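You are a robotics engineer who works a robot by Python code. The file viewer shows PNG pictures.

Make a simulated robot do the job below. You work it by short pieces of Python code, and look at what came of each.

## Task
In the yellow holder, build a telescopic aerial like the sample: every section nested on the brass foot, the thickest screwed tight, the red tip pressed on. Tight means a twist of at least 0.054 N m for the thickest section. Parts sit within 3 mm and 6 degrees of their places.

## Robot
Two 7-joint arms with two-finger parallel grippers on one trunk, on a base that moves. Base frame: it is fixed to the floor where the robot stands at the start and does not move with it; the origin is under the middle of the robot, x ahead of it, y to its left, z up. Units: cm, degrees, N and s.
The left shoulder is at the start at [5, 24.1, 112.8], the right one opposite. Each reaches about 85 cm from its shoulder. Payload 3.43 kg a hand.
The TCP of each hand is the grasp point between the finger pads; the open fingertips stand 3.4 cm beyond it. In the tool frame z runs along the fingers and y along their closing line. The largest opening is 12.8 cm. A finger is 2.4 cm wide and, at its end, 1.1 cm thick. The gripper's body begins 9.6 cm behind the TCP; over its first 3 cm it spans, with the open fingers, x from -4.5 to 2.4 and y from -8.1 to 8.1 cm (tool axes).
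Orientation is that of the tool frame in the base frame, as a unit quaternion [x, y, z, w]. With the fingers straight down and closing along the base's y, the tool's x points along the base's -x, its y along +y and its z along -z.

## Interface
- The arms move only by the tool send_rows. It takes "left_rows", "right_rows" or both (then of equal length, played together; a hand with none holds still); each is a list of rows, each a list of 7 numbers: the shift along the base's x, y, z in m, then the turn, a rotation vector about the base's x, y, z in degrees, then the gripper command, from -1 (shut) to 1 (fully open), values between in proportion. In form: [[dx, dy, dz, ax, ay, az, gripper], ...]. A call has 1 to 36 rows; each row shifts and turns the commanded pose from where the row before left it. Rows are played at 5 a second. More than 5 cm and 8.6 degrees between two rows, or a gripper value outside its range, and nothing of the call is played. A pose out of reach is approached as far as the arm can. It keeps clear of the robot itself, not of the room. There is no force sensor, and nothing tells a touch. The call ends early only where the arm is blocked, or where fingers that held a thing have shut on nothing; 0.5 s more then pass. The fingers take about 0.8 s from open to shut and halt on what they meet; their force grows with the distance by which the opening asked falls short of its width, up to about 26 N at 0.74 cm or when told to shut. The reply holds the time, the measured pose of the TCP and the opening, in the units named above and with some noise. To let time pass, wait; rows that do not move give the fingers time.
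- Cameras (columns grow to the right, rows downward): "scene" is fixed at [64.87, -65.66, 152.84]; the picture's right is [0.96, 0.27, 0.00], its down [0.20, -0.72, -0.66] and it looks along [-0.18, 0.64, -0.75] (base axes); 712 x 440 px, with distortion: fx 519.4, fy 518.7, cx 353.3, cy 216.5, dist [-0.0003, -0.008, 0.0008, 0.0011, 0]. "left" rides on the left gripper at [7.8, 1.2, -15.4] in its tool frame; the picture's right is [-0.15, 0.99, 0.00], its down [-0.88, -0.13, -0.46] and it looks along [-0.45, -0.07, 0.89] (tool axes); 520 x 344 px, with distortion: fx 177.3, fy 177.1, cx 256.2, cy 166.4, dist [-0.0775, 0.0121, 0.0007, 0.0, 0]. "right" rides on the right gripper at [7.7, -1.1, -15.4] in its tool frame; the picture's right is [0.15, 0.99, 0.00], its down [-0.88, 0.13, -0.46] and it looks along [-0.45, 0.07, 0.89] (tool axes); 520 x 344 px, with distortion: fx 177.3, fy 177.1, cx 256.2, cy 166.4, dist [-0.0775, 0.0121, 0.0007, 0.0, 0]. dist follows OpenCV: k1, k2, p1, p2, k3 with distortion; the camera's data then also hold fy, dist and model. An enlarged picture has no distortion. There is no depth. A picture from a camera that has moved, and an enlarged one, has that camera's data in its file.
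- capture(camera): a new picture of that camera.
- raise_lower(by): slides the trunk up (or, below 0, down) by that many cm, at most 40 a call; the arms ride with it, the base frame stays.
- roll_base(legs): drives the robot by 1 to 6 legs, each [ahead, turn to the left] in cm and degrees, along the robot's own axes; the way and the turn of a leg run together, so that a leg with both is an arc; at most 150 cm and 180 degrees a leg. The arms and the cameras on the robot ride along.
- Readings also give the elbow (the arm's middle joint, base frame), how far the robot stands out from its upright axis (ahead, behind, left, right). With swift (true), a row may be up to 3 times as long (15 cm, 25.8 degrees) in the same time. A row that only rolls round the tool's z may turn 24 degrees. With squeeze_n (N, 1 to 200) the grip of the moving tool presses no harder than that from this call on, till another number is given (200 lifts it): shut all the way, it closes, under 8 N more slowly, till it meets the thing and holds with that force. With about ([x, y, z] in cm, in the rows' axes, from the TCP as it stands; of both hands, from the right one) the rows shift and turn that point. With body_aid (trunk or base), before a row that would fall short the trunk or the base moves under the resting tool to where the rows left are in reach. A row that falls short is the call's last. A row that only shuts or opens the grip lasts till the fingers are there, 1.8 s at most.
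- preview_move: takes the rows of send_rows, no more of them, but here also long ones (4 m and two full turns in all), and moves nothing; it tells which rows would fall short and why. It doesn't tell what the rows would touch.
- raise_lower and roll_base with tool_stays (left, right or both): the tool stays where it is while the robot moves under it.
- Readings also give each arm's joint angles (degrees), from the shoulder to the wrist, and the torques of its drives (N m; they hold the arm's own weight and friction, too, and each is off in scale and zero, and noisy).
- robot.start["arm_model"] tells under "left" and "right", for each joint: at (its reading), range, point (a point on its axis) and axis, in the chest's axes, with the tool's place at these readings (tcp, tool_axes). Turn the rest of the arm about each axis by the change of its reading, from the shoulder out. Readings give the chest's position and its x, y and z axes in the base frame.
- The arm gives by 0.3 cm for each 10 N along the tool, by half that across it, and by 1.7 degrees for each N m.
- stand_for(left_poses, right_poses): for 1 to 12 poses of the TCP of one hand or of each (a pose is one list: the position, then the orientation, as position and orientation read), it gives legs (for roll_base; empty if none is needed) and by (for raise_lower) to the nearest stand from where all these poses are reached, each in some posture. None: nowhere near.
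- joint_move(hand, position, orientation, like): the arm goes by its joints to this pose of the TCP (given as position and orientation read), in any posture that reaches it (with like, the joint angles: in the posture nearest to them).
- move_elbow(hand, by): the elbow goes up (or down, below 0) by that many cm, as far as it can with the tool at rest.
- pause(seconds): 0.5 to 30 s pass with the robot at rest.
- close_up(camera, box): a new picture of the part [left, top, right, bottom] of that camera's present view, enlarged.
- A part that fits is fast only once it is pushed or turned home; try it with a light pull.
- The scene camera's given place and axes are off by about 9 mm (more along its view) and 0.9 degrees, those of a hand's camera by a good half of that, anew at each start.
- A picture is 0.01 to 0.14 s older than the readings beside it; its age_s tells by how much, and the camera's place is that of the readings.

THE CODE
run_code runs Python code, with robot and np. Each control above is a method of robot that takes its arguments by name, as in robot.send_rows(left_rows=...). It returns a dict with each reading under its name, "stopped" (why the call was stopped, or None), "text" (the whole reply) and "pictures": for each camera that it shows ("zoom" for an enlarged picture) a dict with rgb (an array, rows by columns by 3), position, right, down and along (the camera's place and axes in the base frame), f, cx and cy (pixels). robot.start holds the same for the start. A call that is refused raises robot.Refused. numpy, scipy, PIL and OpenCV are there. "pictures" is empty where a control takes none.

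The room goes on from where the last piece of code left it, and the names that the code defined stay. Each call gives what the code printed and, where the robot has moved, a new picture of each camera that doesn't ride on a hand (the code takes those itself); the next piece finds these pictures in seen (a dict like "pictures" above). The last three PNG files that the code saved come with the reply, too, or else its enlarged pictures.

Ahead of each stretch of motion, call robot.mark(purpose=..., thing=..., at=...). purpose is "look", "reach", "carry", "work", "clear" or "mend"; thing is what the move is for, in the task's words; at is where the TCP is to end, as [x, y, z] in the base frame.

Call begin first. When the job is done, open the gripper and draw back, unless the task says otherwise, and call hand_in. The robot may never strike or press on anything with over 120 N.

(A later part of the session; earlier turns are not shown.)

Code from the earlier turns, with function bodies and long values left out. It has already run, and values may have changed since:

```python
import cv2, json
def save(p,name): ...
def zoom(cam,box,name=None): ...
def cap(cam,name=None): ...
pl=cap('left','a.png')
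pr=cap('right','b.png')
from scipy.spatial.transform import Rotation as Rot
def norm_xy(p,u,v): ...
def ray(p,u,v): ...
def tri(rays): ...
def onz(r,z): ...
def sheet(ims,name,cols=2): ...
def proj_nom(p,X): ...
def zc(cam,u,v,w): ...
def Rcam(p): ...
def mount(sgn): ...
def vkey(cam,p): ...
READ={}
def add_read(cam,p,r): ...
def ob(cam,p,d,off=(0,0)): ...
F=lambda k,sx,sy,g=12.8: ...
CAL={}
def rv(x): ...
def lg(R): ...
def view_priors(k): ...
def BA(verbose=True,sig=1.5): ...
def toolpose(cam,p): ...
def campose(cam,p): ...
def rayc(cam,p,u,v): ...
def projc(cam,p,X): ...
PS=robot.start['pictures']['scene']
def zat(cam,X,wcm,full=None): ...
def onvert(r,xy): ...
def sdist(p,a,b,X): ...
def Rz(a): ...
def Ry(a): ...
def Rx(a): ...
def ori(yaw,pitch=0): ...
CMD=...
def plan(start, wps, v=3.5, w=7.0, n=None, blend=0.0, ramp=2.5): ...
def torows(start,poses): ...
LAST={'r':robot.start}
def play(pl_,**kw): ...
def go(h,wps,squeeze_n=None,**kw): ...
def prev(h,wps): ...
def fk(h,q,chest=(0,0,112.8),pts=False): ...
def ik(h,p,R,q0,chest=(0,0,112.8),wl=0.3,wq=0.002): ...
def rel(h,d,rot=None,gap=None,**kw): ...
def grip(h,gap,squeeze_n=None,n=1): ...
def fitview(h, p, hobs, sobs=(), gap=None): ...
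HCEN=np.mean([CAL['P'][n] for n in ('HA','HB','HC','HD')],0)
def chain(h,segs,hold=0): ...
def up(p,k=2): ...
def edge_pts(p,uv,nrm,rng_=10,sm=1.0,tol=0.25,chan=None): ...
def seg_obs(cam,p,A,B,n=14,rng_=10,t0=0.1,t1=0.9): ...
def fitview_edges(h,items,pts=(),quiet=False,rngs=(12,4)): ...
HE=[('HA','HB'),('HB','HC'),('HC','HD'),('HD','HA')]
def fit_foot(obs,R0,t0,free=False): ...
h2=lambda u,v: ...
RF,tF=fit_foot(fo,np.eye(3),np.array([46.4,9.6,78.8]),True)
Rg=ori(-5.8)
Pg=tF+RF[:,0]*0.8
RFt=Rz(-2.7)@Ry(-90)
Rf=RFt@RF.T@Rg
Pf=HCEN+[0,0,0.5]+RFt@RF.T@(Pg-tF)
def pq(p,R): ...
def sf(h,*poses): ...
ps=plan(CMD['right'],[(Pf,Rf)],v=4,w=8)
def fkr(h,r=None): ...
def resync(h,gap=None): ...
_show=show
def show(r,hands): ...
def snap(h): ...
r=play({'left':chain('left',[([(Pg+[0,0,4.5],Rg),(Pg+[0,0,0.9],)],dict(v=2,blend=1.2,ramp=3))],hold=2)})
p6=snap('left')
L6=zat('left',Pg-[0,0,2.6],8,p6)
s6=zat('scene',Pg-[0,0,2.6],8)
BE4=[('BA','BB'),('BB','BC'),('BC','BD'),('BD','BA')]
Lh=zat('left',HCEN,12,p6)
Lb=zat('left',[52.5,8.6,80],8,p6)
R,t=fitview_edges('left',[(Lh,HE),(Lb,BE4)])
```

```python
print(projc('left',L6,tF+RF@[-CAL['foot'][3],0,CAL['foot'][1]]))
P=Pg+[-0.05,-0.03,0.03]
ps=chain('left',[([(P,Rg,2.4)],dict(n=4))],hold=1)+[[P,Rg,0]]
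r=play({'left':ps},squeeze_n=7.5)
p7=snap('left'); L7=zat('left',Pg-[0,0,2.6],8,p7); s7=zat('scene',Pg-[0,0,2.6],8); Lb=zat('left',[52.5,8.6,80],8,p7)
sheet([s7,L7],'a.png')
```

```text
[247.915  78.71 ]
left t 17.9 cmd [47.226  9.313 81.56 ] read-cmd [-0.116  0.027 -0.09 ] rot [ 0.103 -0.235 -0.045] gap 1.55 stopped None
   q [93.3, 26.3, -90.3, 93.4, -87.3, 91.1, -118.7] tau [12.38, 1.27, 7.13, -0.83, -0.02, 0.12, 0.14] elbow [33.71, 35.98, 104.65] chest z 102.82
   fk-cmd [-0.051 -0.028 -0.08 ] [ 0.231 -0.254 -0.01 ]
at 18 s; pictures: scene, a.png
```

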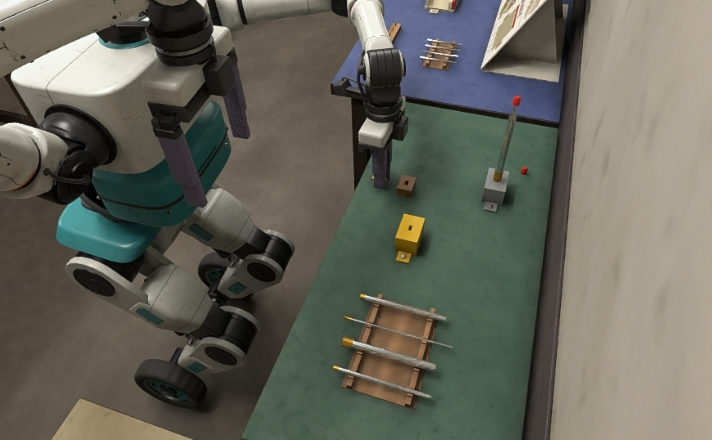

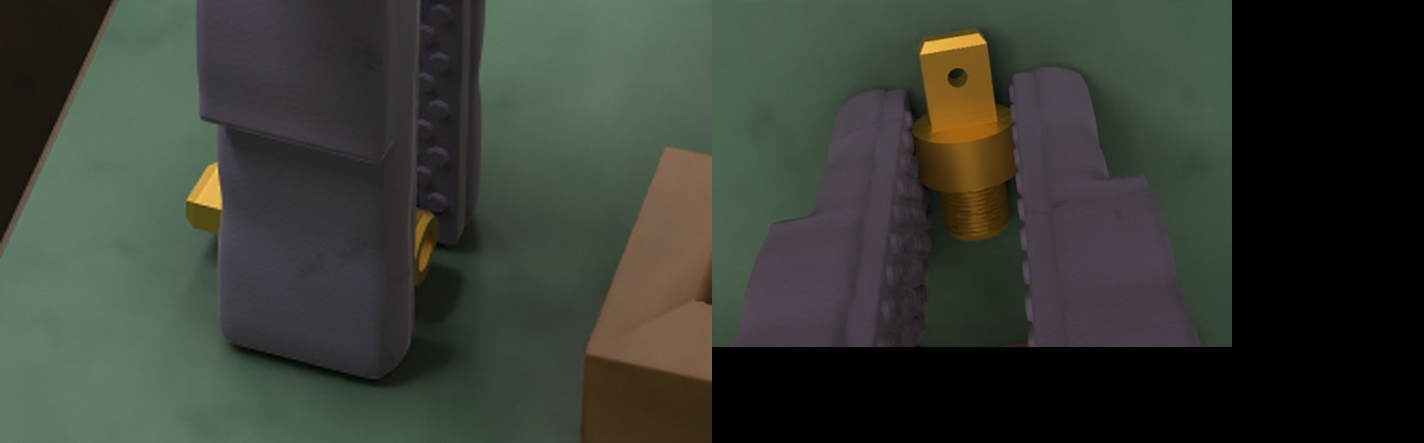

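```python
FB=[232,128,282,161]
g0=zoom('left',FB)
r=play({'left':[list(CMD['left'])]+chain('left',[([(P+[0,0,1.2],)],dict(n=4))])},squeeze_n=20)
g1=zoom('left',FB)
sheet([g0,g1],'a.png')
```

```text
left t 19.2 cmd [47.226  9.313 82.76 ] read-cmd [-0.026  0.067 -0.15 ] rot [ 0.103 -0.235 -0.045] gap 1.48 stopped None
   q [94.2, 26.5, -89.6, 93.4, -86.4, 92.2, -118.8] tau [12.56, 0.92, 7.17, -1.17, 0.05, 0.15, 0.07] elbow [33.63, 36.24, 104.97] chest z 102.82
   fk-cmd [-0.089  0.129 -0.224] [ 0.254 -0.207  0.03 ]
at 19 s; pictures: scene, a.png
```

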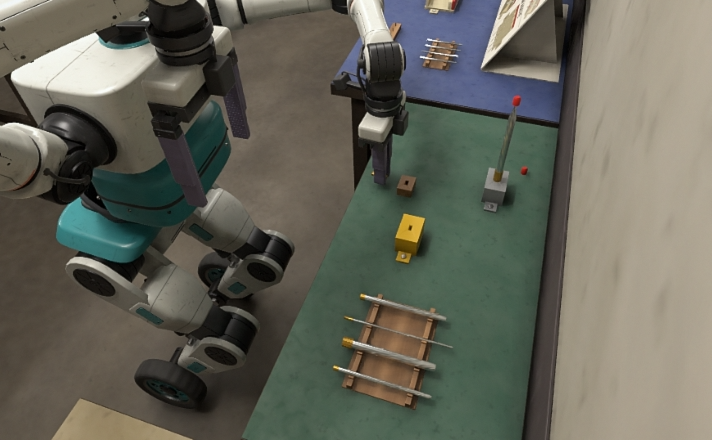

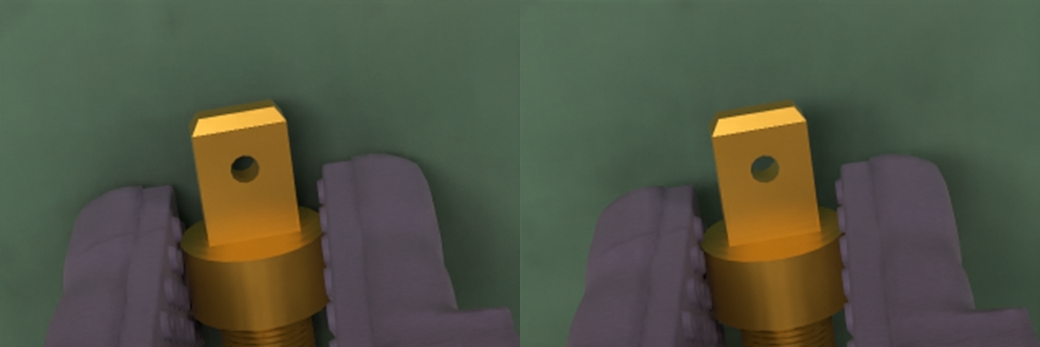

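```python
R7,t7=fitview_edges('left',[(Lb,BE4)])
print(vkey('left',g0),vkey('left',p7))
fo=[('scene',s7,n,uv) for n,uv in dict(a=(194,205),c=(193,227),bore=(427,250)).items()]+[('left',g0,n,uv) for n,uv in dict(a=(191,137),b=(286,121),hole=(245,169)).items()]
RF2,tF2=fit_foot(fo,RF,tF); print(tF2,Rot.from_matrix(RF2).as_euler('ZYX',degrees=True))
print(R7.T@(tF2-t7),R7.T@RF2)
```

```text
fit [47.229  9.243 81.467] act-cmd [ 0.004 -0.07  -1.293] [ 0.195 -0.259 -0.09 ] n 23 med px 0.3534854376837383 prior [-0.   0.1 -0.1  0.1 -1.  -0.1]
('left', np.float64(39.68), np.float64(11.18), np.float64(96.83)) ('left', np.float64(39.68), np.float64(11.18), np.float64(96.83))
[ 0.5 -0.4  0.4  0.  -0.1  0.   0.1 -0.5 -0.7  0.1  0.1 -0.1  0.3 -0.   0.  -0. ] [0.499 0.202 1.235 0.783]
[46.444  9.387 78.805] [-4.897  1.825 -1.374]
[0.807 0.052 2.659] [[-0.999  0.018 -0.036]
 [ 0.017  0.999  0.028]
 [ 0.036  0.028 -0.999]]
at 19 s; pictures: none, as the robot has not moved
```

```python
RF2=Rot.from_euler('ZYX',[-5.5,0.8,-6],degrees=True).as_matrix()
Rtf=R7.T@RF2; ttf=R7.T@(tF2-t7)
Rf=RFt@Rtf.T; Ph=HCEN+[0,0,2.1]-Rf@ttf; print(Ph,Rf)
Rmid=Rot.from_rotvec(0.15*Rot.from_matrix(Rf@Rg.T).as_rotvec()).as_matrix()@Rg
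Rm2=Rot.from_rotvec(0.92*Rot.from_matrix(Rf@Rg.T).as_rotvec()).as_matrix()@Rg
ps=chain('left',[([(P+[0.5,-1,5],Rmid),(Ph+[0,0.5,2.5],Rm2),(Ph,Rf)],dict(v=1.6,w=5,blend=1.5,ramp=4))],hold=2)
pv=robot.preview_move(left_rows=torows(CMD['left'],ps))['text']; print(len(ps),pv)
if pv.startswith('every'):
    robot.mark(purpose='carry',thing='brass foot',at=[float(x) for x in Ph-[0,0,1.6]])
    r=play({'left':ps})
    p8=snap('left'); L8=zat('left',HCEN+[0,0,1.5],9,p8); s8=zat('scene',HCEN+[0,0,1.2],8); g2=zoom('left',FB); pr8=snap('right'); R8=zat('right',HCEN+[0,0,1.2],11,pr8)
    sheet([s8,L8,g2,R8],'a.png'); save(p8,'b.png')
```

```text
[53.187 -4.79  84.799] [[ 0.018 -0.061  0.998]
 [ 0.008  0.998  0.061]
 [-1.     0.007  0.018]]
25 every row is in reach
left t 24.3 cmd [53.187 -4.79  84.799] read-cmd [ 0.133  0.02  -0.249] rot [-0.254 -0.035 -0.12 ] gap 1.48 stopped None
   q [98.7, -16.1, -133.8, 97.3, -160.4, 105.4, -41.6] tau [11.17, 2.85, 3.8, -1.58, -1.11, 0.61, 0.14] elbow [34.26, 14.29, 105.54] chest z 102.8
   fk-cmd [ 0.029 -0.014 -0.16 ] [-0.295 -0.131 -0.171]
at 24 s; pictures: scene, a.png, b.png
```

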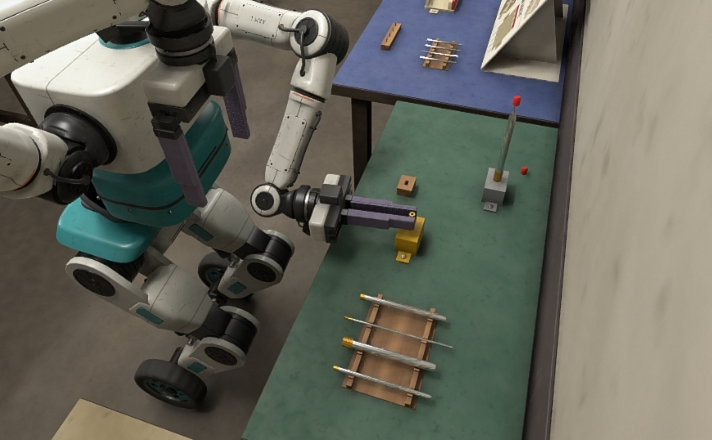

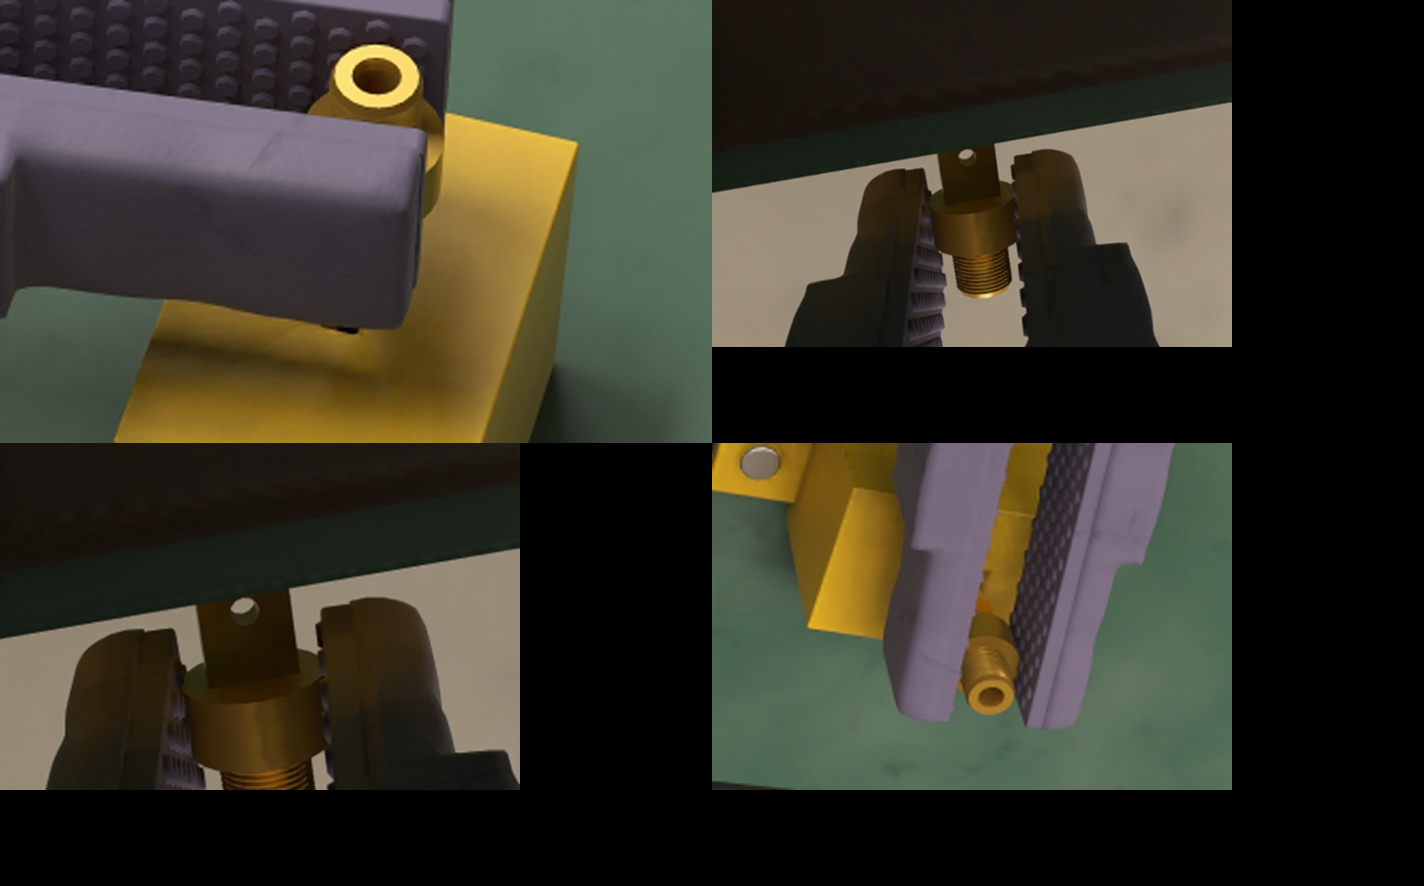

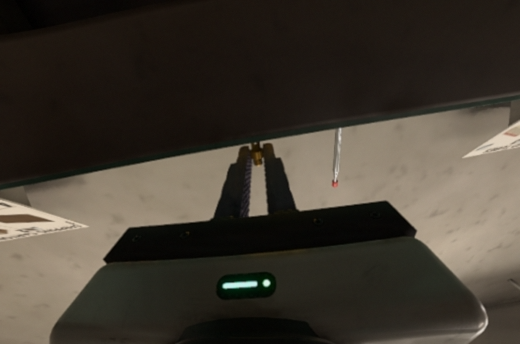

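```python
R,t=fitview('right',pr8,[(R8,'HD',(140,45)),(R8,'HC',(96,185)),(R8,'boltm',(47,20))])
print(tri([rayc('scene',s8,377,76),rayc('right',R8,279,254)]),HCEN)
Rt,tt=toolpose('left',p8); print('pred bore',tt+Rt@(ttf+Rtf@[1.82,0,0]),'pred tab end',tt+Rt@(ttf+Rtf@[-1.37,0,0]))
for roll in (-10,-6,-2):
    Rr=R7.T@Rot.from_euler('ZYX',[-5.5,0.8,roll],degrees=True).as_matrix()
    print(roll,projc('left',g2,tt+Rt@(ttf+Rr@[-0.783,0,-0.2]))-projc('left',g2,tt+Rt@(ttf+Rr@[-0.783,0,0.2])))
g3=zoom('left',[246,138,266,151]); im=np.clip(g3['rgb'].astype(float)*1.6,0,255).astype(np.uint8)
sheet([im,cv2.resize(g1['rgb'][130:200,193:297],None,fx=5,fy=5,interpolation=cv2.INTER_CUBIC)],'a.png')
```

```text
fit [ 31.331 -20.158 108.592] act-cmd [ 0.092 -0.015 -0.115] [-0.009  0.001 -0.056] res [ 2.   0.1 -1.7 -0.6 -0.1  0.6  0.1  0.  -0.3 -0.   0.3  0. ]
(array([55.956, -4.582, 85.672]), [0.004996502852048627, 0.004996502852063137]) [55.852 -4.568 81.941]
pred bore [55.945 -4.575 85.682] pred tab end [55.95  -4.59  82.492]
-10 [ -6.398 -12.013]
-6 [ -3.835 -12.508]
-2 [ -1.254 -12.942]
at 24 s; pictures: a.png
```

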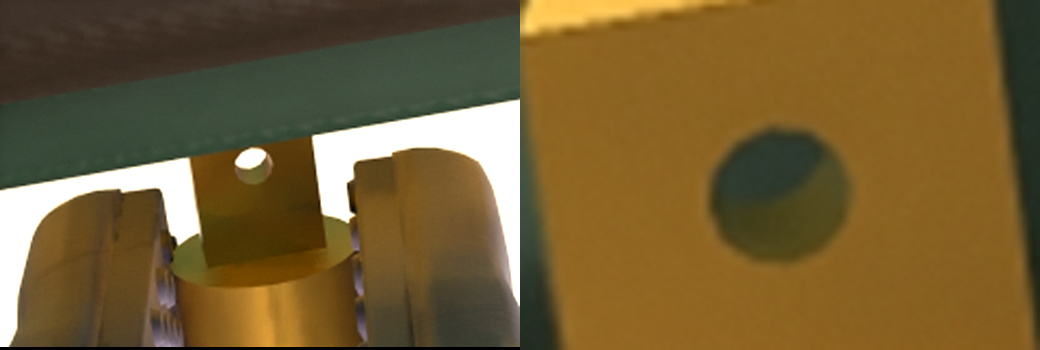

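```python
def relc(h,d,n=4,hold=1,rot=None,gap=None,**kw):
    R=CMD[h][1] if rot is None else Rot.from_rotvec(rot,degrees=True).as_matrix()@CMD[h][1]
    return play({h:chain(h,[([(CMD[h][0]+np.array(d,float),R,gap)],dict(n=n))],hold=hold)},**kw)
r=relc('left',[-0.11,0.03,-0.55],n=3)
s9=zat('scene',HCEN+[0,0,1.2],8); R9=zat('right',HCEN+[0,0,1.2],11,pr8); g2=zoom('left',FB)
sheet([s9,R9,g2],'a.png')
```

```text
left t 25.2 cmd [53.077 -4.76  84.249] read-cmd [ 0.113 -0.01  -0.179] rot [-0.334 -0.037 -0.201] gap 1.48 stopped None
   q [97.9, -16.3, -134.4, 97.1, -160.7, 105.6, -41.0] tau [10.08, 2.24, 4.49, -1.7, -1.05, 0.73, 0.08] elbow [34.47, 14.21, 105.69] chest z 102.8
   fk-cmd [-0.029  0.041 -0.24 ] [-0.413 -0.012 -0.247]
at 25 s; pictures: scene, a.png
```

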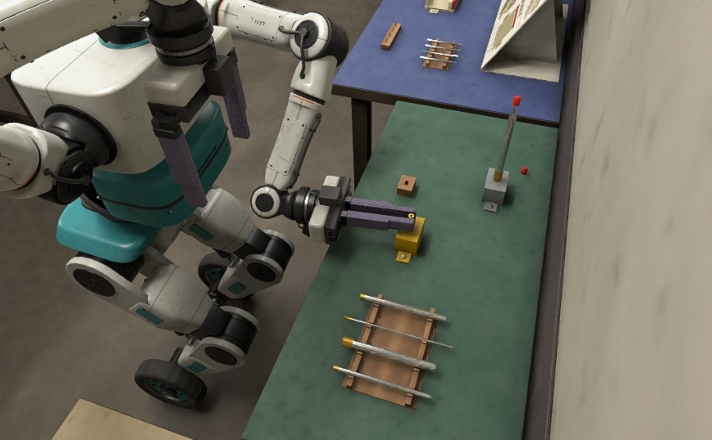

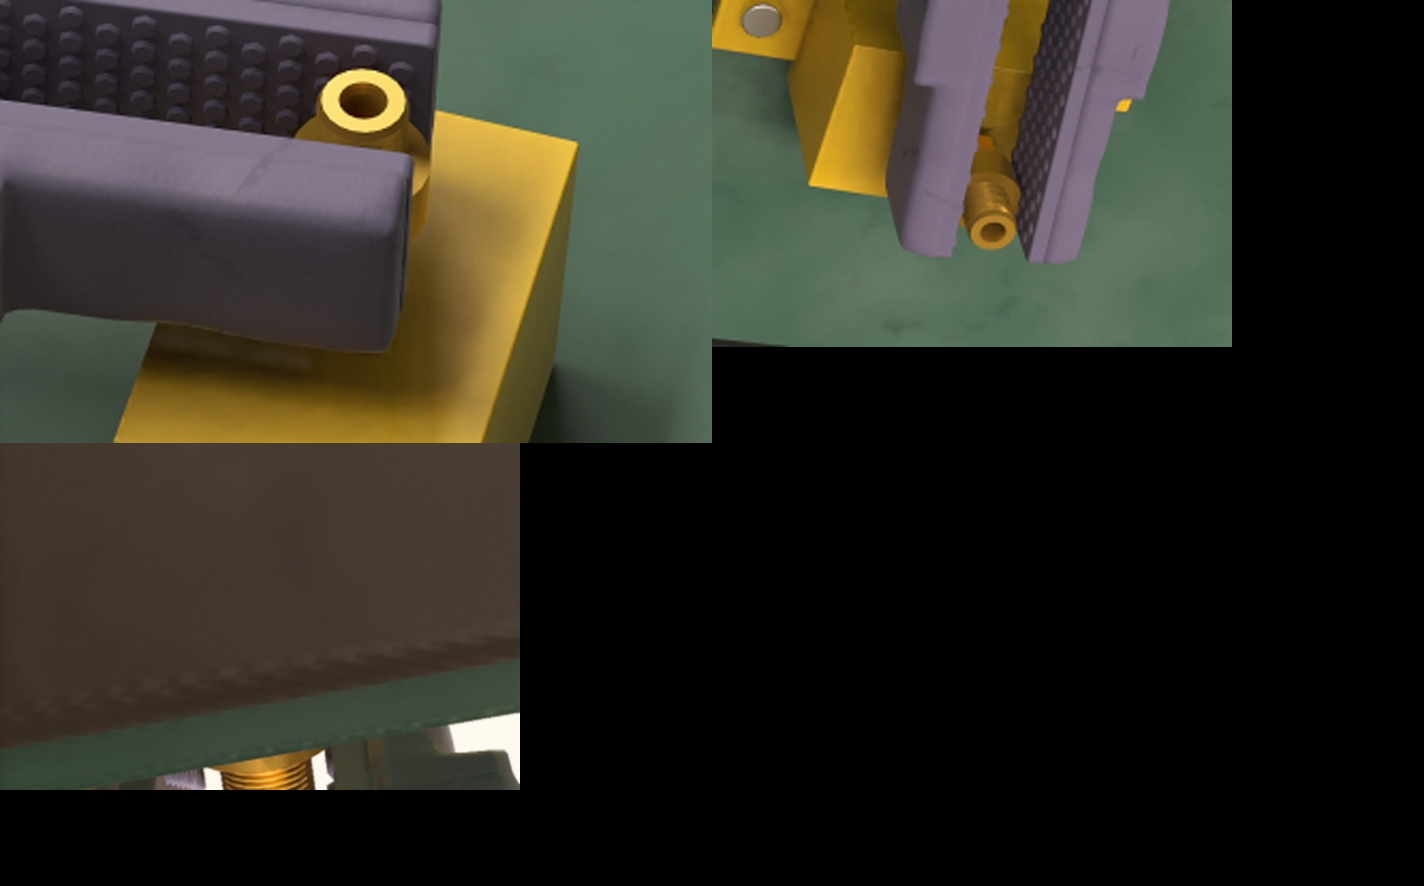

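```python
R,t=fitview('right',R9,[(R9,'HD',(143,45)),(R9,'HC',(97,185)),(R9,'boltm',(49,20))])
Xb,e=tri([rayc('scene',s9,363.5,100.5),rayc('right',R9,281,232)]); print(Xb,e)
d=HCEN+[-0.01,0.02,0]-Xb
if np.abs(d[:2]).max()<0.12:
    r=relc('left',[0.6*d[0],0.6*d[1],82.45+1.82-Xb[2]],n=5)
    s9=zat('scene',HCEN+[0,0,1.2],8); R9=zat('right',HCEN+[0,0,1.2],11,pr8)
    sheet([s9,R9],'a.png')
```

```text
fit [ 31.342 -20.17  108.593] act-cmd [ 0.102 -0.027 -0.115] [-0.02  -0.013 -0.049] res [ 0.9  0.1 -0.8 -0.6 -0.1  0.6  0.  -0.1 -0.2  0.1  0.1  0. ]
[55.816 -4.504 85.137] [0.0037499894366806374, 0.0037499894366925858]
left t 26.5 cmd [53.092 -4.786 83.382] read-cmd [ 0.048  0.076 -0.032] rot [-0.249 -0.197 -0.12 ] gap 1.48 stopped None
   q [96.8, -16.9, -135.2, 95.9, -161.0, 105.5, -40.6] tau [10.69, 1.96, 4.26, -1.73, -1.03, 0.69, 0.09] elbow [34.31, 13.91, 104.94] chest z 102.8
   fk-cmd [-0.011 -0.05  -0.1  ] [-0.392 -0.091 -0.224]
at 27 s; pictures: scene, a.png
```

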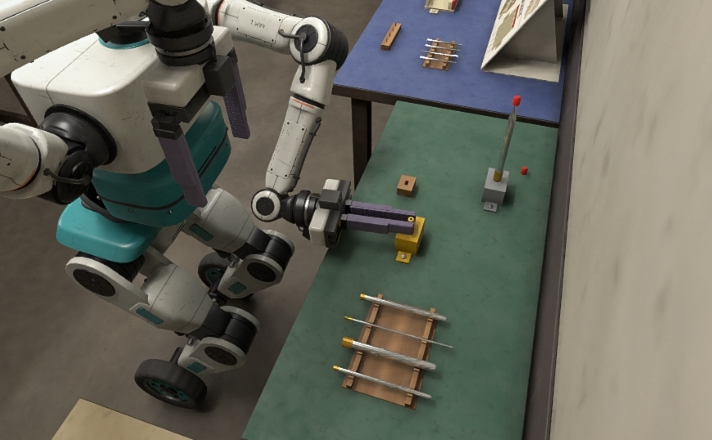

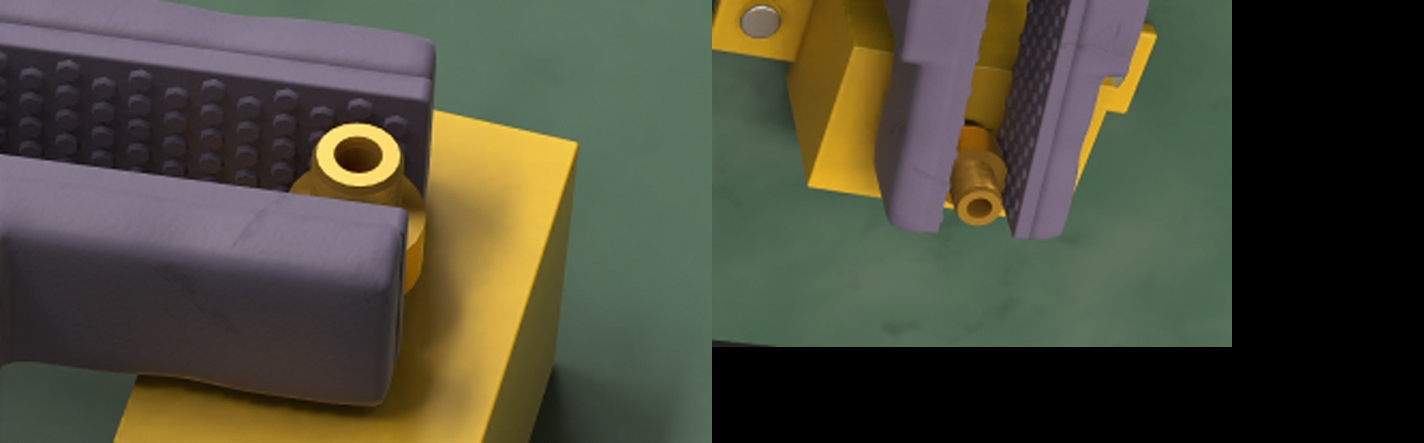

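```python
robot.mark(purpose='clear',thing='brass foot',at=[float(x) for x in CMD['left'][0]])
r=grip('left',3.2)
s10=zat('scene',HCEN+[0,0,1.2],8); R10=zat('right',HCEN+[0,0,1.2],11,pr8)
sheet([s10,R10],'a.png'); print(projc('scene',s10,HCEN+[0,0,1.83]))
```

```text
left t 27.3 cmd [53.092 -4.786 83.382] read-cmd [-0.052  0.106 -0.122] rot [-0.337 -0.119  0.444] gap 3.22 stopped None
   q [96.6, -17.0, -135.1, 95.7, -160.7, 105.8, -40.8] tau [10.42, 2.18, 4.16, -1.63, -0.99, 0.68, 0.13] elbow [33.87, 13.54, 104.79] chest z 102.8
   fk-cmd [-0.061  0.022 -0.171] [-0.258 -0.022  0.221]
[358.913 185.063]
at 27 s; pictures: scene, a.png
```

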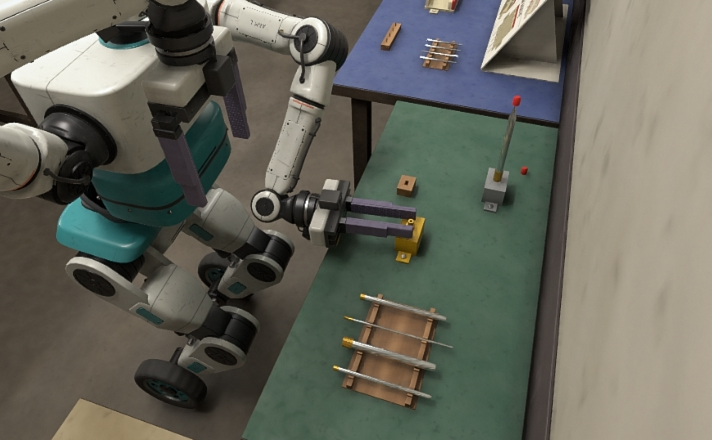

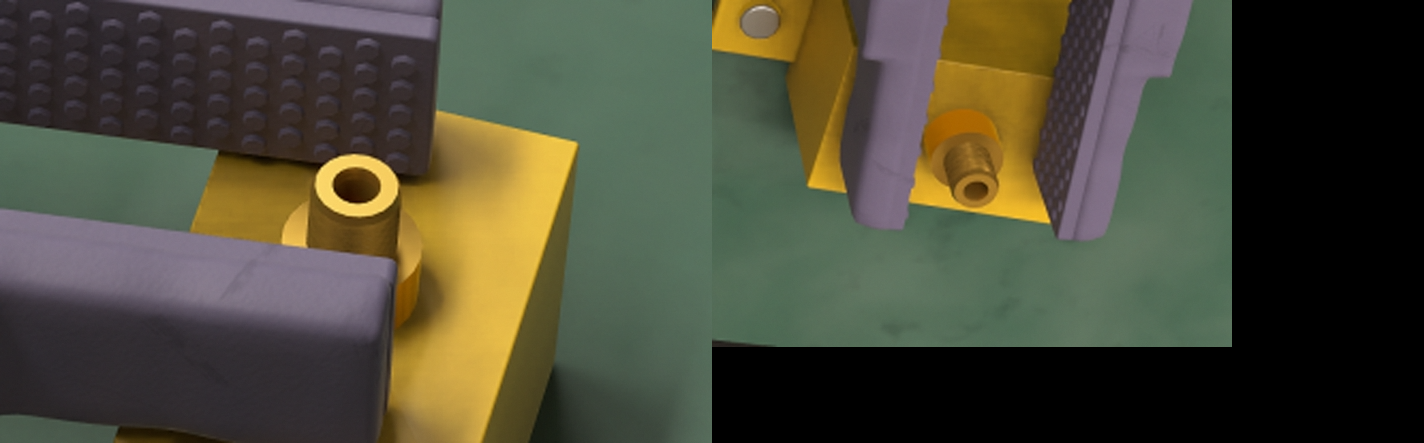

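```python
P0=CMD['left'][0]; PK=np.array([54,22,97.])
ps=chain('left',[([(P0+[0,0,4.5],),(PK,ori(-40,55),3.2)],dict(v=2.6,w=6,blend=1.0,ramp=4))])
pv=robot.preview_move(left_rows=torows(CMD['left'],ps))['text']; print(len(ps),pv)
if pv.startswith('every'):
    robot.mark(purpose='clear',thing='brass foot',at=[float(x) for x in PK])
    r=play({'left':ps})
    p11=snap('left'); save(p11,'a.png')
    s11=zat('scene',HCEN+[0,0,1.2],8); R11=zat('right',HCEN+[0,0,0.5],11,pr8); L11=zat('left',HCEN+[0,0,0.5],12,p11); L11b=zat('left',[52.5,8.6,80],9,p11)
    sheet([s11,R11,L11,L11b],'b.png')
```

```text
17 left hand would fall short: row 9, 10, 11, 12, 13, 14 (row 9: joint 3, 5 at its end (1 is at the shoulder); short by 2.7 cm and 5.0 degrees; another posture of the arm reaches the last pose; with body_aid the robot looks for a place from which the rows are in reach)
at 27 s; pictures: scene
```

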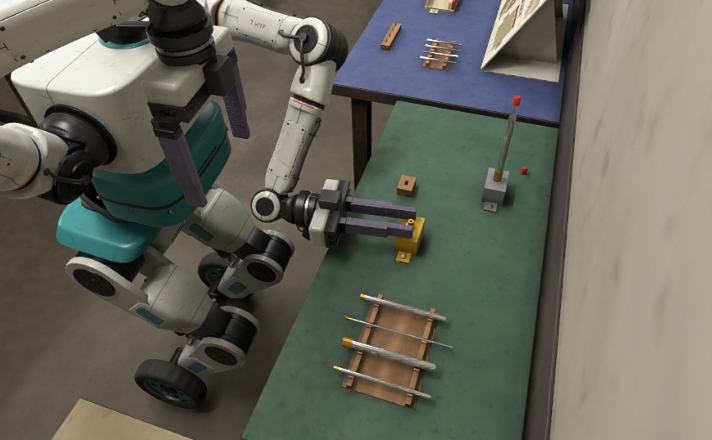

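```python
TIP=np.array([75.04,19.35,78.03])
def tipgrasp(yaw,pitch):
    R=ori(yaw,pitch); corner=np.array([1.2,0,3.41]); hd=Rz(yaw)@[1,0,0]
    return TIP+[0,0,0.1]-0.2*hd-R@corner,R
for yaw,pitch in ((-25,35),(-25,42),(-35,42)):
    PK=np.array([58,24,97.])
    W=[(P0+[0,0,4.5],),([54,6,94],ori(0,50)),(PK,ori(yaw,pitch),3.2)]
    ps=chain('left',[(W,dict(v=2.6,w=6,blend=1.0,ramp=4))])
    print(yaw,pitch,len(ps),robot.preview_move(left_rows=torows(CMD['left'],ps))['text'])
    pt,Rt=tipgrasp(yaw,pitch); pp=pt-TIP+[55.85,-4.57,101]
    ps=chain('left',[(W+[(pt,Rt),(pt+[0,0,4],),([58,20,100],),(pp+[0,0,2],),(pp-[0,0,2],)],dict(v=4.9,w=8.5,ramp=1))])
    print('   ',len(ps),robot.preview_move(left_rows=torows(CMD['left'],ps))['text'])
    for p_ in (PK,pt,pp): print('      ',ik('left',p_,Rt,np.array([95,10,-100,80,-110,80,-100.]))[0].round(0))
```

```text
-25 35 20 every row is in reach
    27 left hand would fall short: row 15 (row 15: joint 7 at its end (1 is at the shoulder); short by 4.7 cm and 0.0 degrees; another posture of the arm reaches the last pose; with body_aid the robot looks for a place from which the rows are in reach)
       [  95.   58.  -90.  103.  -99.   61. -157.]
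       [  84.   26. -105.   53.  -90.   37. -172.]
       [ 109.   15.  -93.   92. -100.   70. -124.]
-25 42 20 every row is in reach
    27 left hand would fall short: row 15 (row 15: joint 7 at its end (1 is at the shoulder); short by 0.9 cm and 0.0 degrees; another posture of the arm reaches the last pose; with body_aid the robot looks for a place from which the rows are in reach)
       [  94.   62.  -92.  108. -105.   52. -154.]
       [  84.   29. -107.   57.  -90.   28. -172.]
       [ 109.   19.  -95.  100. -109.   67. -116.]
-35 42 20 every row is in reach
    27 left hand would fall short: row 11, 12, 13, 14, 15, 16 (row 11: joint 7 at its end (1 is at the shoulder); short by 0.6 cm and 1.0 degrees; another posture of the arm reaches the last pose; with body_aid the robot looks for a place from which the rows are in reach)
       [ 103.   62. -104.  104.  -90.   45. -172.]
       [  88.   31. -115.   64.  -90.   22. -172.]
       [ 106.   23.  -93.  100. -106.   61. -130.]
at 27 s; pictures: scene
```

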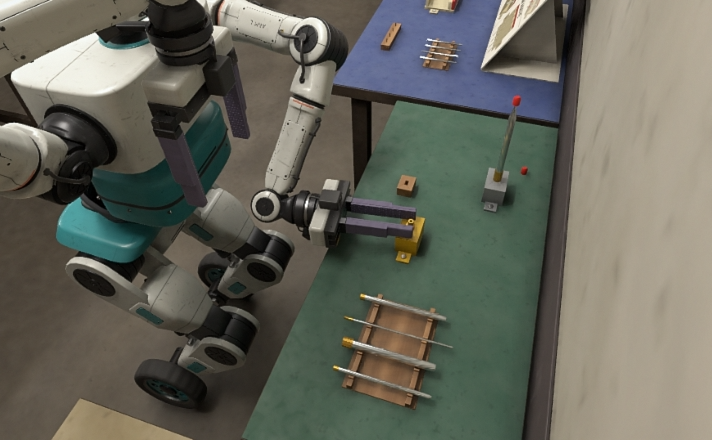

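```python
PK=np.array([57,22,97.]); W=[(P0+[0,0,4.5],),([54,6,94],ori(0,52)),(PK,ori(-18,45),3.2)]
pt,Rt=tipgrasp(-18,45); pp=pt-TIP+[55.85,-4.57,101]
ps=chain('left',[(W+[(pt,Rt),(pt+[0,0,4],),([58,20,100],),(pp+[0,0,2],),(pp-[0,0,2],)],dict(v=4.9,w=8.5,ramp=1))])
print(robot.preview_move(left_rows=torows(CMD['left'],ps))['text'])
ps=chain('left',[(W,dict(v=2.6,w=6,blend=1.0,ramp=4))])
pv=robot.preview_move(left_rows=torows(CMD['left'],ps))['text']; print(len(ps),pv)
if pv.startswith('every'):
    robot.mark(purpose='clear',thing='brass foot',at=[float(x) for x in PK])
    r=play({'left':ps})
    p11=snap('left'); save(p11,'a.png')
    s11=zat('scene',HCEN+[0,0,1.2],8); R11=zat('right',HCEN+[0,0,0.5],11,pr8); L11=zat('left',HCEN+[0,0,0.5],12,p11); L11b=zat('left',[52.5,8.6,80],9,p11)
    sheet([s11,R11,L11,L11b],'b.png')
```

```text
every row is in reach
19 every row is in reach
left t 31.6 cmd [57. 22. 97.] read-cmd [ 0.17 -0.05 -0.16] rot [-0.034  0.024  0.058] gap 3.22 stopped None
   q [127.5, 56.2, -116.2, 111.0, -97.6, 51.8, -138.0] tau [9.6, -1.64, 7.0, -2.25, -0.76, -0.43, 0.14] elbow [20.48, 49.0, 113.38] chest z 102.8
   fk-cmd [ 0.006 -0.021 -0.212] [ 0.04  -0.027 -0.083]
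at 32 s; pictures: scene, a.png, b.png
```

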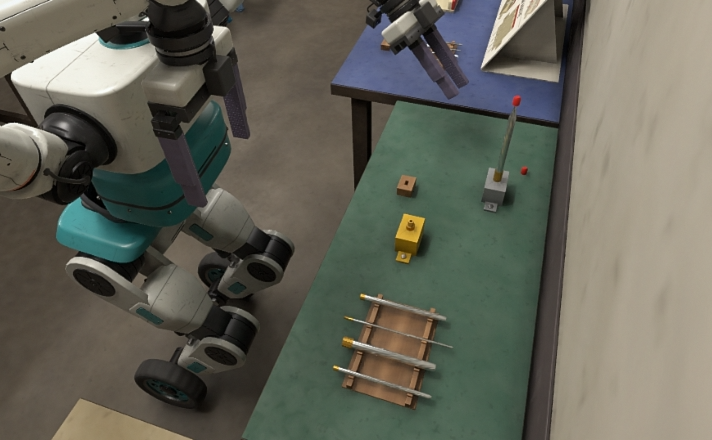

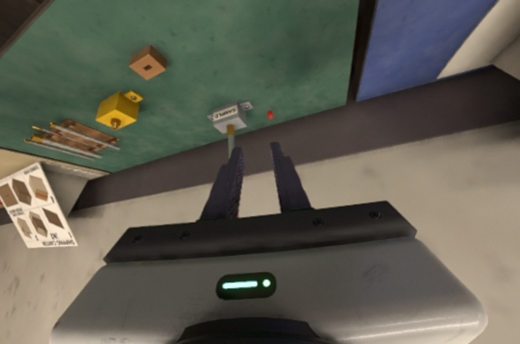

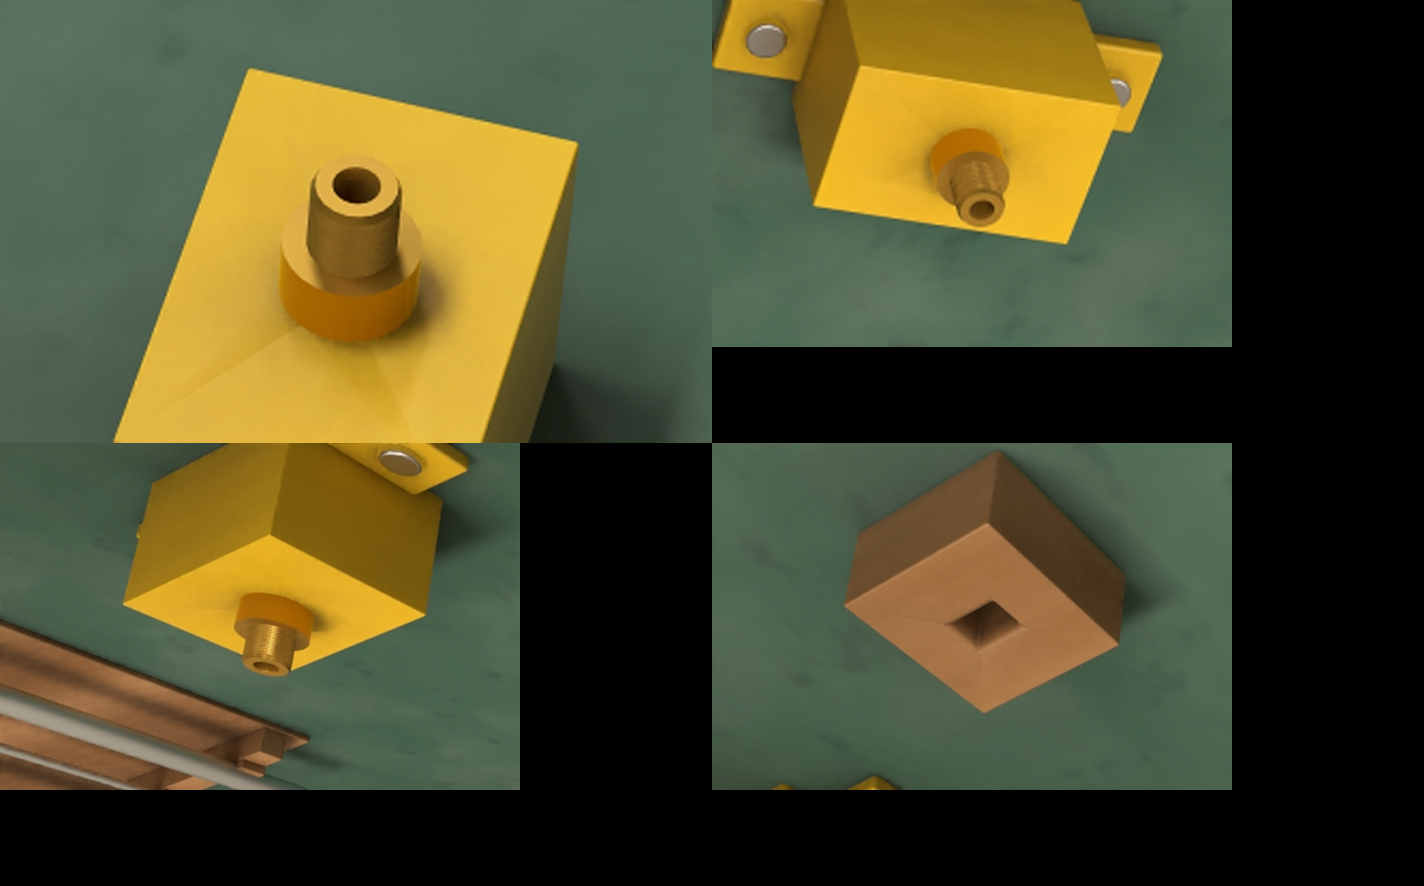

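```python
fitview_edges('left',[(L11,[('HA','HB'),('HD','HA')]),(L11b,BE4),(zat('left',[69.6,11.8,81.9],11,p11),[('SA','SB'),('SD','SA')])],pts=[(L11,'HA',(270,91)),(L11,'HB',(426,172)),(L11,'HD',(123,161))])
fitview_edges('right',[(R11,HE)])
BORE,e=tri([rayc('scene',s11,356.5,185),rayc('right',R11,269.5,209),rayc('left',L11,265.5,223)]); print(BORE,e)
print('tan corner',tri([rayc('scene',PS,80,399),rayc('right',pr,152,16)]))
Xc=tri([rayc('scene',PS,80,399),rayc('right',pr,152,16)])[0]
print(onz(rayc('scene',PS,190,438),Xc[2]),onz(rayc('right',pr,152,150),Xc[2]))
print('sign',tri([rayc('right',pr,20,160),rayc('left',pl,0,200)]),onz(rayc('left',pl,57,190),Xc[2]),onz(rayc('left',p11,52,163),Xc[2]),tri([rayc('left',pl,24,313),rayc('left',p11,80,246)]))
CH=(0,0,102.8); q0=np.array(LAST['r']['right_joint angles'])
for tgt in (np.array([57.5,-24.4,92]),np.array([48,-24,100.])):
    q1,e=ik('right',tgt,ori(-2.7),np.array([95,35,-90,70,86,-83,32.]),CH); print('target',tgt,q1.round(0),e)
    for u in np.linspace(0,1,7):
        a,B,P_=fk('right',q0+u*(q1-q0),CH,pts=True); print('   ',a,B[:,2],P_[3])
for yaw in (10,20,30):
    q=q1; Rf=ori(yaw,90); print(yaw)
    for p_,R_,g_ in plan([tgt,ori(-2.7),3],[([57.5,-24.4,82],),([57.5,-24.4,86],),(BORE+[0,0,26]-2.5*Rf[:,2],Rf),(BORE+[0,0,8]-2.5*Rf[:,2],)],v=9,w=25):
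        q,e=ik('right',p_,R_,q,CH); print('  ',q.round(0),round(e,2),fk('right',q,CH,pts=True)[2][3])
```

```text
fit [57.026 21.989 96.815] act-cmd [ 0.026 -0.011 -0.185] [ 0.023  0.026 -0.072] n 112 med px 0.3082733453622454 prior [ 0.3  0.2 -0.3 -1.6  0.1  0.2]
fit [ 31.375 -20.161 108.578] act-cmd [ 0.135 -0.018 -0.13 ] [-0.033  0.005 -0.031] n 56 med px 0.4884593218162156 prior [-0.1  0.  -0.1  0.6  0.2 -0.2]
[55.821 -4.568 83.761] [0.004131175693263304, 0.00416813806561564, 0.0016854006878708671]
tan corner (array([ 13.288, -46.298,  76.01 ]), [0.43213271705561745, 0.4321327170556251])
[ 32.225 -47.202  76.01 ] [ 47.345 -49.244  76.01 ]
sign (array([  62.733, -109.774,   67.735]), [0.24887671870228742, 0.24887671870228784]) [ 57.26  -65.143  76.01 ] [ 61.645 -57.938  76.01 ] (array([ 71.932, -50.954, 104.601]), [0.0018429053798758293, 0.0018429053798735965])
target [ 57.5 -24.4  92. ] [108.  31. -98.  63. 103. -98.  35.] 0.0002772184000973545
    [ 31.312 -20.187 108.613] [ 0.001  0.001 -1.   ] [ 11.496 -42.274 127.147]
    [ 38.999 -21.466 122.349] [ 0.4    0.781 -0.479] [  4.356 -49.641 120.483]
    [ 46.529 -41.439 134.581] [0.735 0.561 0.38 ] [  3.094 -54.097 110.681]
    [ 57.107 -60.485 123.923] [ 0.913 -0.071  0.402] [  8.335 -54.989 102.266]
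    [ 69.137 -54.21  102.989] [ 0.97  -0.101 -0.223] [ 17.603 -52.263  99.122]
    [ 68.827 -34.405  91.051] [ 0.599  0.165 -0.784] [ 26.59  -46.444 102.587]
    [ 57.5 -24.4  92. ] [ 0.  0. -1.] [ 31.305 -38.455 110.998]
target [ 48. -24. 100.] [ 123.   41. -101.   85.  114. -103.   47.] 0.00031411444055208347
    [ 31.312 -20.187 108.613] [ 0.001  0.001 -1.   ] [ 11.496 -42.274 127.147]
    [ 37.044 -19.336 122.018] [ 0.373  0.782 -0.5  ] [  3.457 -49.138 121.134]
    [ 42.954 -35.883 136.595] [0.679 0.629 0.379] [  1.505 -53.611 111.877]
    [ 52.796 -53.265 130.748] [0.878 0.046 0.476] [  6.224 -55.119 104.167]
    [ 64.303 -47.19  113.737] [ 0.994  0.043 -0.104] [ 14.873 -53.552 102.013]
    [ 61.943 -29.421 101.72 ] [ 0.632  0.285 -0.721] [ 22.82  -49.266 106.617]
    [ 48. -24. 100.] [ 0.  0. -1.] [ 25.916 -42.939 115.951]
10
   [ 122.   41. -103.   85.  114. -101.   46.] 0.0 [ 26.169 -42.801 115.742]
   [ 116.   40. -103.   83.  109.  -97.   44.] 0.0 [ 27.736 -42.446 113.374]
   [ 104.   37. -101.   75.  102.  -91.   40.] 0.0 [ 30.337 -41.032 108.855]
   [102.  33. -99.  68. 100. -92.  37.] 0.0 [ 31.439 -39.47  108.277]
   [107.  42. -93.  97.  85. -81.  56.] 0.0 [ 28.289 -43.437 109.801]
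   [108.  44. -88. 116.  63. -78.  73.] 0.0 [ 27.635 -44.014 110.312]
   [107.  39. -87. 127.  37. -82.  86.] 0.0 [ 29.344 -41.955 110.142]
   [ 95.  32. -85. 130.   9. -88.  87.] 0.0 [ 32.103 -39.049 105.484]
   [ 68.  31. -78. 130. -13. -85.  78.] 0.0 [ 30.616 -38.594  92.852]
   [ 48.  29. -68. 127. -26. -76.  70.] 0.0 [ 26.199 -37.526  84.482]
   [ 37.  26. -61. 126. -31. -70.  64.] 0.0 [ 22.988 -36.052  80.467]
20
   [ 122.   41. -103.   85.  114. -101.   46.] 0.0 [ 26.172 -42.8   115.736]
   [ 116.   40. -103.   82.  109.  -96.   44.] 0.0 [ 27.751 -42.441 113.349]
   [ 104.   37. -101.   75.  101.  -91.   40.] 0.0 [ 30.369 -41.005 108.794]
   [102.  34. -99.  69. 100. -91.  37.] 0.0 [ 31.347 -39.611 108.325]
   [106.  44. -91.  97.  86. -80.  52.] 0.0 [ 27.899 -44.089 109.235]
   [105.  47. -85. 116.  65. -73.  66.] 0.0 [ 26.656 -45.601 108.641]
   [ 99.  46. -79. 128.  38. -72.  76.] 0.0 [ 27.749 -44.887 106.768]
   [ 86.  41. -76. 131.  10. -71.  79.] 0.0 [ 29.673 -42.952 101.711]
   [ 65.  40. -73. 132.  -9. -67.  77.] 0.0 [ 27.764 -42.776  92.883]
   [ 50.  39. -69. 129. -20. -62.  74.] 0.0 [ 24.878 -42.199  87.223]
   [ 42.  37. -64. 128. -23. -58.  71.] 0.0 [ 23.021 -41.454  84.378]
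30
   [ 122.   41. -103.   85.  113. -101.   46.] 0.0 [ 26.178 -42.8   115.727]
   [ 116.   40. -103.   82.  109.  -96.   44.] 0.0 [ 27.775 -42.433 113.311]
   [ 104.   36. -101.   75.  101.  -91.   40.] 0.0 [ 30.419 -40.963 108.698]
   [103.  34. -99.  70. 100. -91.  37.] 0.0 [ 31.205 -39.831 108.376]
   [105.  45. -90.  97.  87. -79.  49.] 0.0 [ 27.529 -44.671 108.686]
   [101.  51. -81. 116.  69. -69.  58.] 0.0 [ 25.678 -46.863 107.238]
   [ 93.  51. -73. 127.  44. -60.  66.] 0.0 [ 25.844 -47.085 104.421]
   [ 79.  48. -67. 130.  16. -53.  70.] 0.0 [ 26.968 -45.783  99.245]
   [ 59.  47. -65. 130.  -2. -48.  71.] 0.0 [ 24.66  -45.644  92.09 ]
   [ 46.  46. -62. 128. -12. -43.  71.] 0.0 [ 22.298 -45.025  87.691]
   [ 41.  44. -59. 127. -15. -41.  69.] 0.0 [ 21.102 -44.481  85.75 ]
at 32 s; pictures: 210_zoom.png
```

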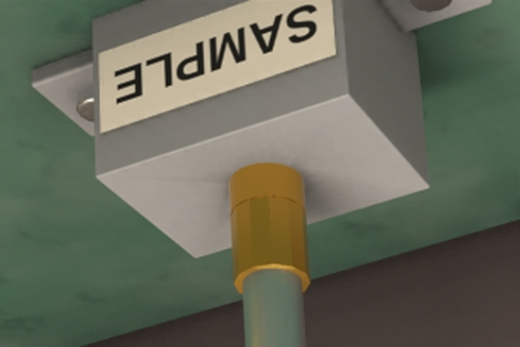

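```python
tgt=np.array([52,-24,97.]); q1,e=ik('right',tgt,ori(-2.7),np.array([95,35,-90,70,86,-83,32.]),CH); print(q1)
robot.mark(purpose='reach',thing='thinnest section',at=[57.5,-24.4,82.0])
try:
    r=robot.joint_move(hand='right',position=list(map(float,tgt)),orientation=list(map(float,Rot.from_matrix(ori(-2.7)).as_quat())),like=list(map(float,q1))); LAST['r']=r; print(r['text'])
    CMD['right']=[tgt,ori(-2.7),12.8]; show(r,['right'])
except robot.Refused as ex: print('refused',ex)
```

```text
[ 117.1     37.203 -100.425   76.979  109.574 -100.883   42.374]
time: 37.1
left_position: [57.17, 21.96, 96.86]
left_orientation: [0.144, 0.913, -0.06, 0.378]
left_finger_gap: 3.22
left_joint angles: [129.0, 55.8, -118.0, 111.0, -97.1, 51.0, -137.7]
left_joint torques: [9.31, -1.6, 7.31, -2.44, -0.64, -0.3, 0.06]
left_elbow: [20.19, 48.77, 114.03]
right_position: [51.94, -23.86, 96.96]
right_orientation: [0.023, 1.0, 0.0, 0.0]
right_finger_gap: 12.8
right_joint angles: [114.6, 37.6, -96.2, 77.2, 107.1, -102.8, 43.1]
right_joint torques: [13.98, -1.96, 5.51, -1.62, 0.09, -0.11, -0.11]
right_elbow: [28.33, -41.15, 113.3]
trunk travel left (down, up): [-19.9, 20.2]
robot x, y, heading: [0.05, 0.34, 0.2]
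stands out: [60.9, 28.0, 55.8, 48.0]
chest position: [-0.0, -0.03, 102.77]
chest axes: [[1.0, 0.0, 0.0001], [0.0, 1.0, -0.0001], [-0.0001, 0.0001, 1.0]]
right t 37.1 cmd [ 52. -24.  97.] read-cmd [-0.06  0.14 -0.04] rot [0.    0.    0.065] gap 12.8 stopped None
   q [114.6, 37.6, -96.2, 77.2, 107.1, -102.8, 43.1] tau [13.98, -1.96, 5.51, -1.62, 0.09, -0.11, -0.11] elbow [28.33, -41.15, 113.3] chest z 102.77
   fk-cmd [-0.097  0.01  -0.003] [ 0.029 -0.134  0.075]
at 37 s; pictures: scene
```

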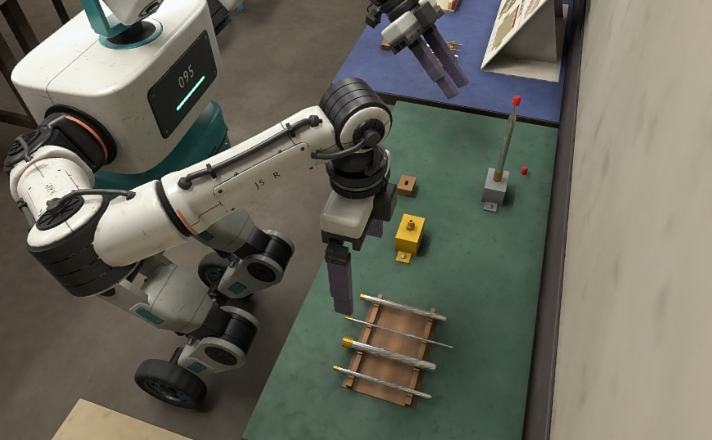

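```python
p12=snap('right'); save(p12,'a.png')
R12=[zat('right',HCEN,13,p12),zat('right',[52,-33,79.5],9,p12),zat('right',[52,-21,79.5],12,p12),zat('right',[63,-33,79.5],11,p12),zat('right',[52.5,8.6,80],9,p12),zat('right',[64.5,-22.5,79.5],11,p12)]
sheet(R12,'b.png')
```

```text
at 37 s; pictures: a.png, b.png
```

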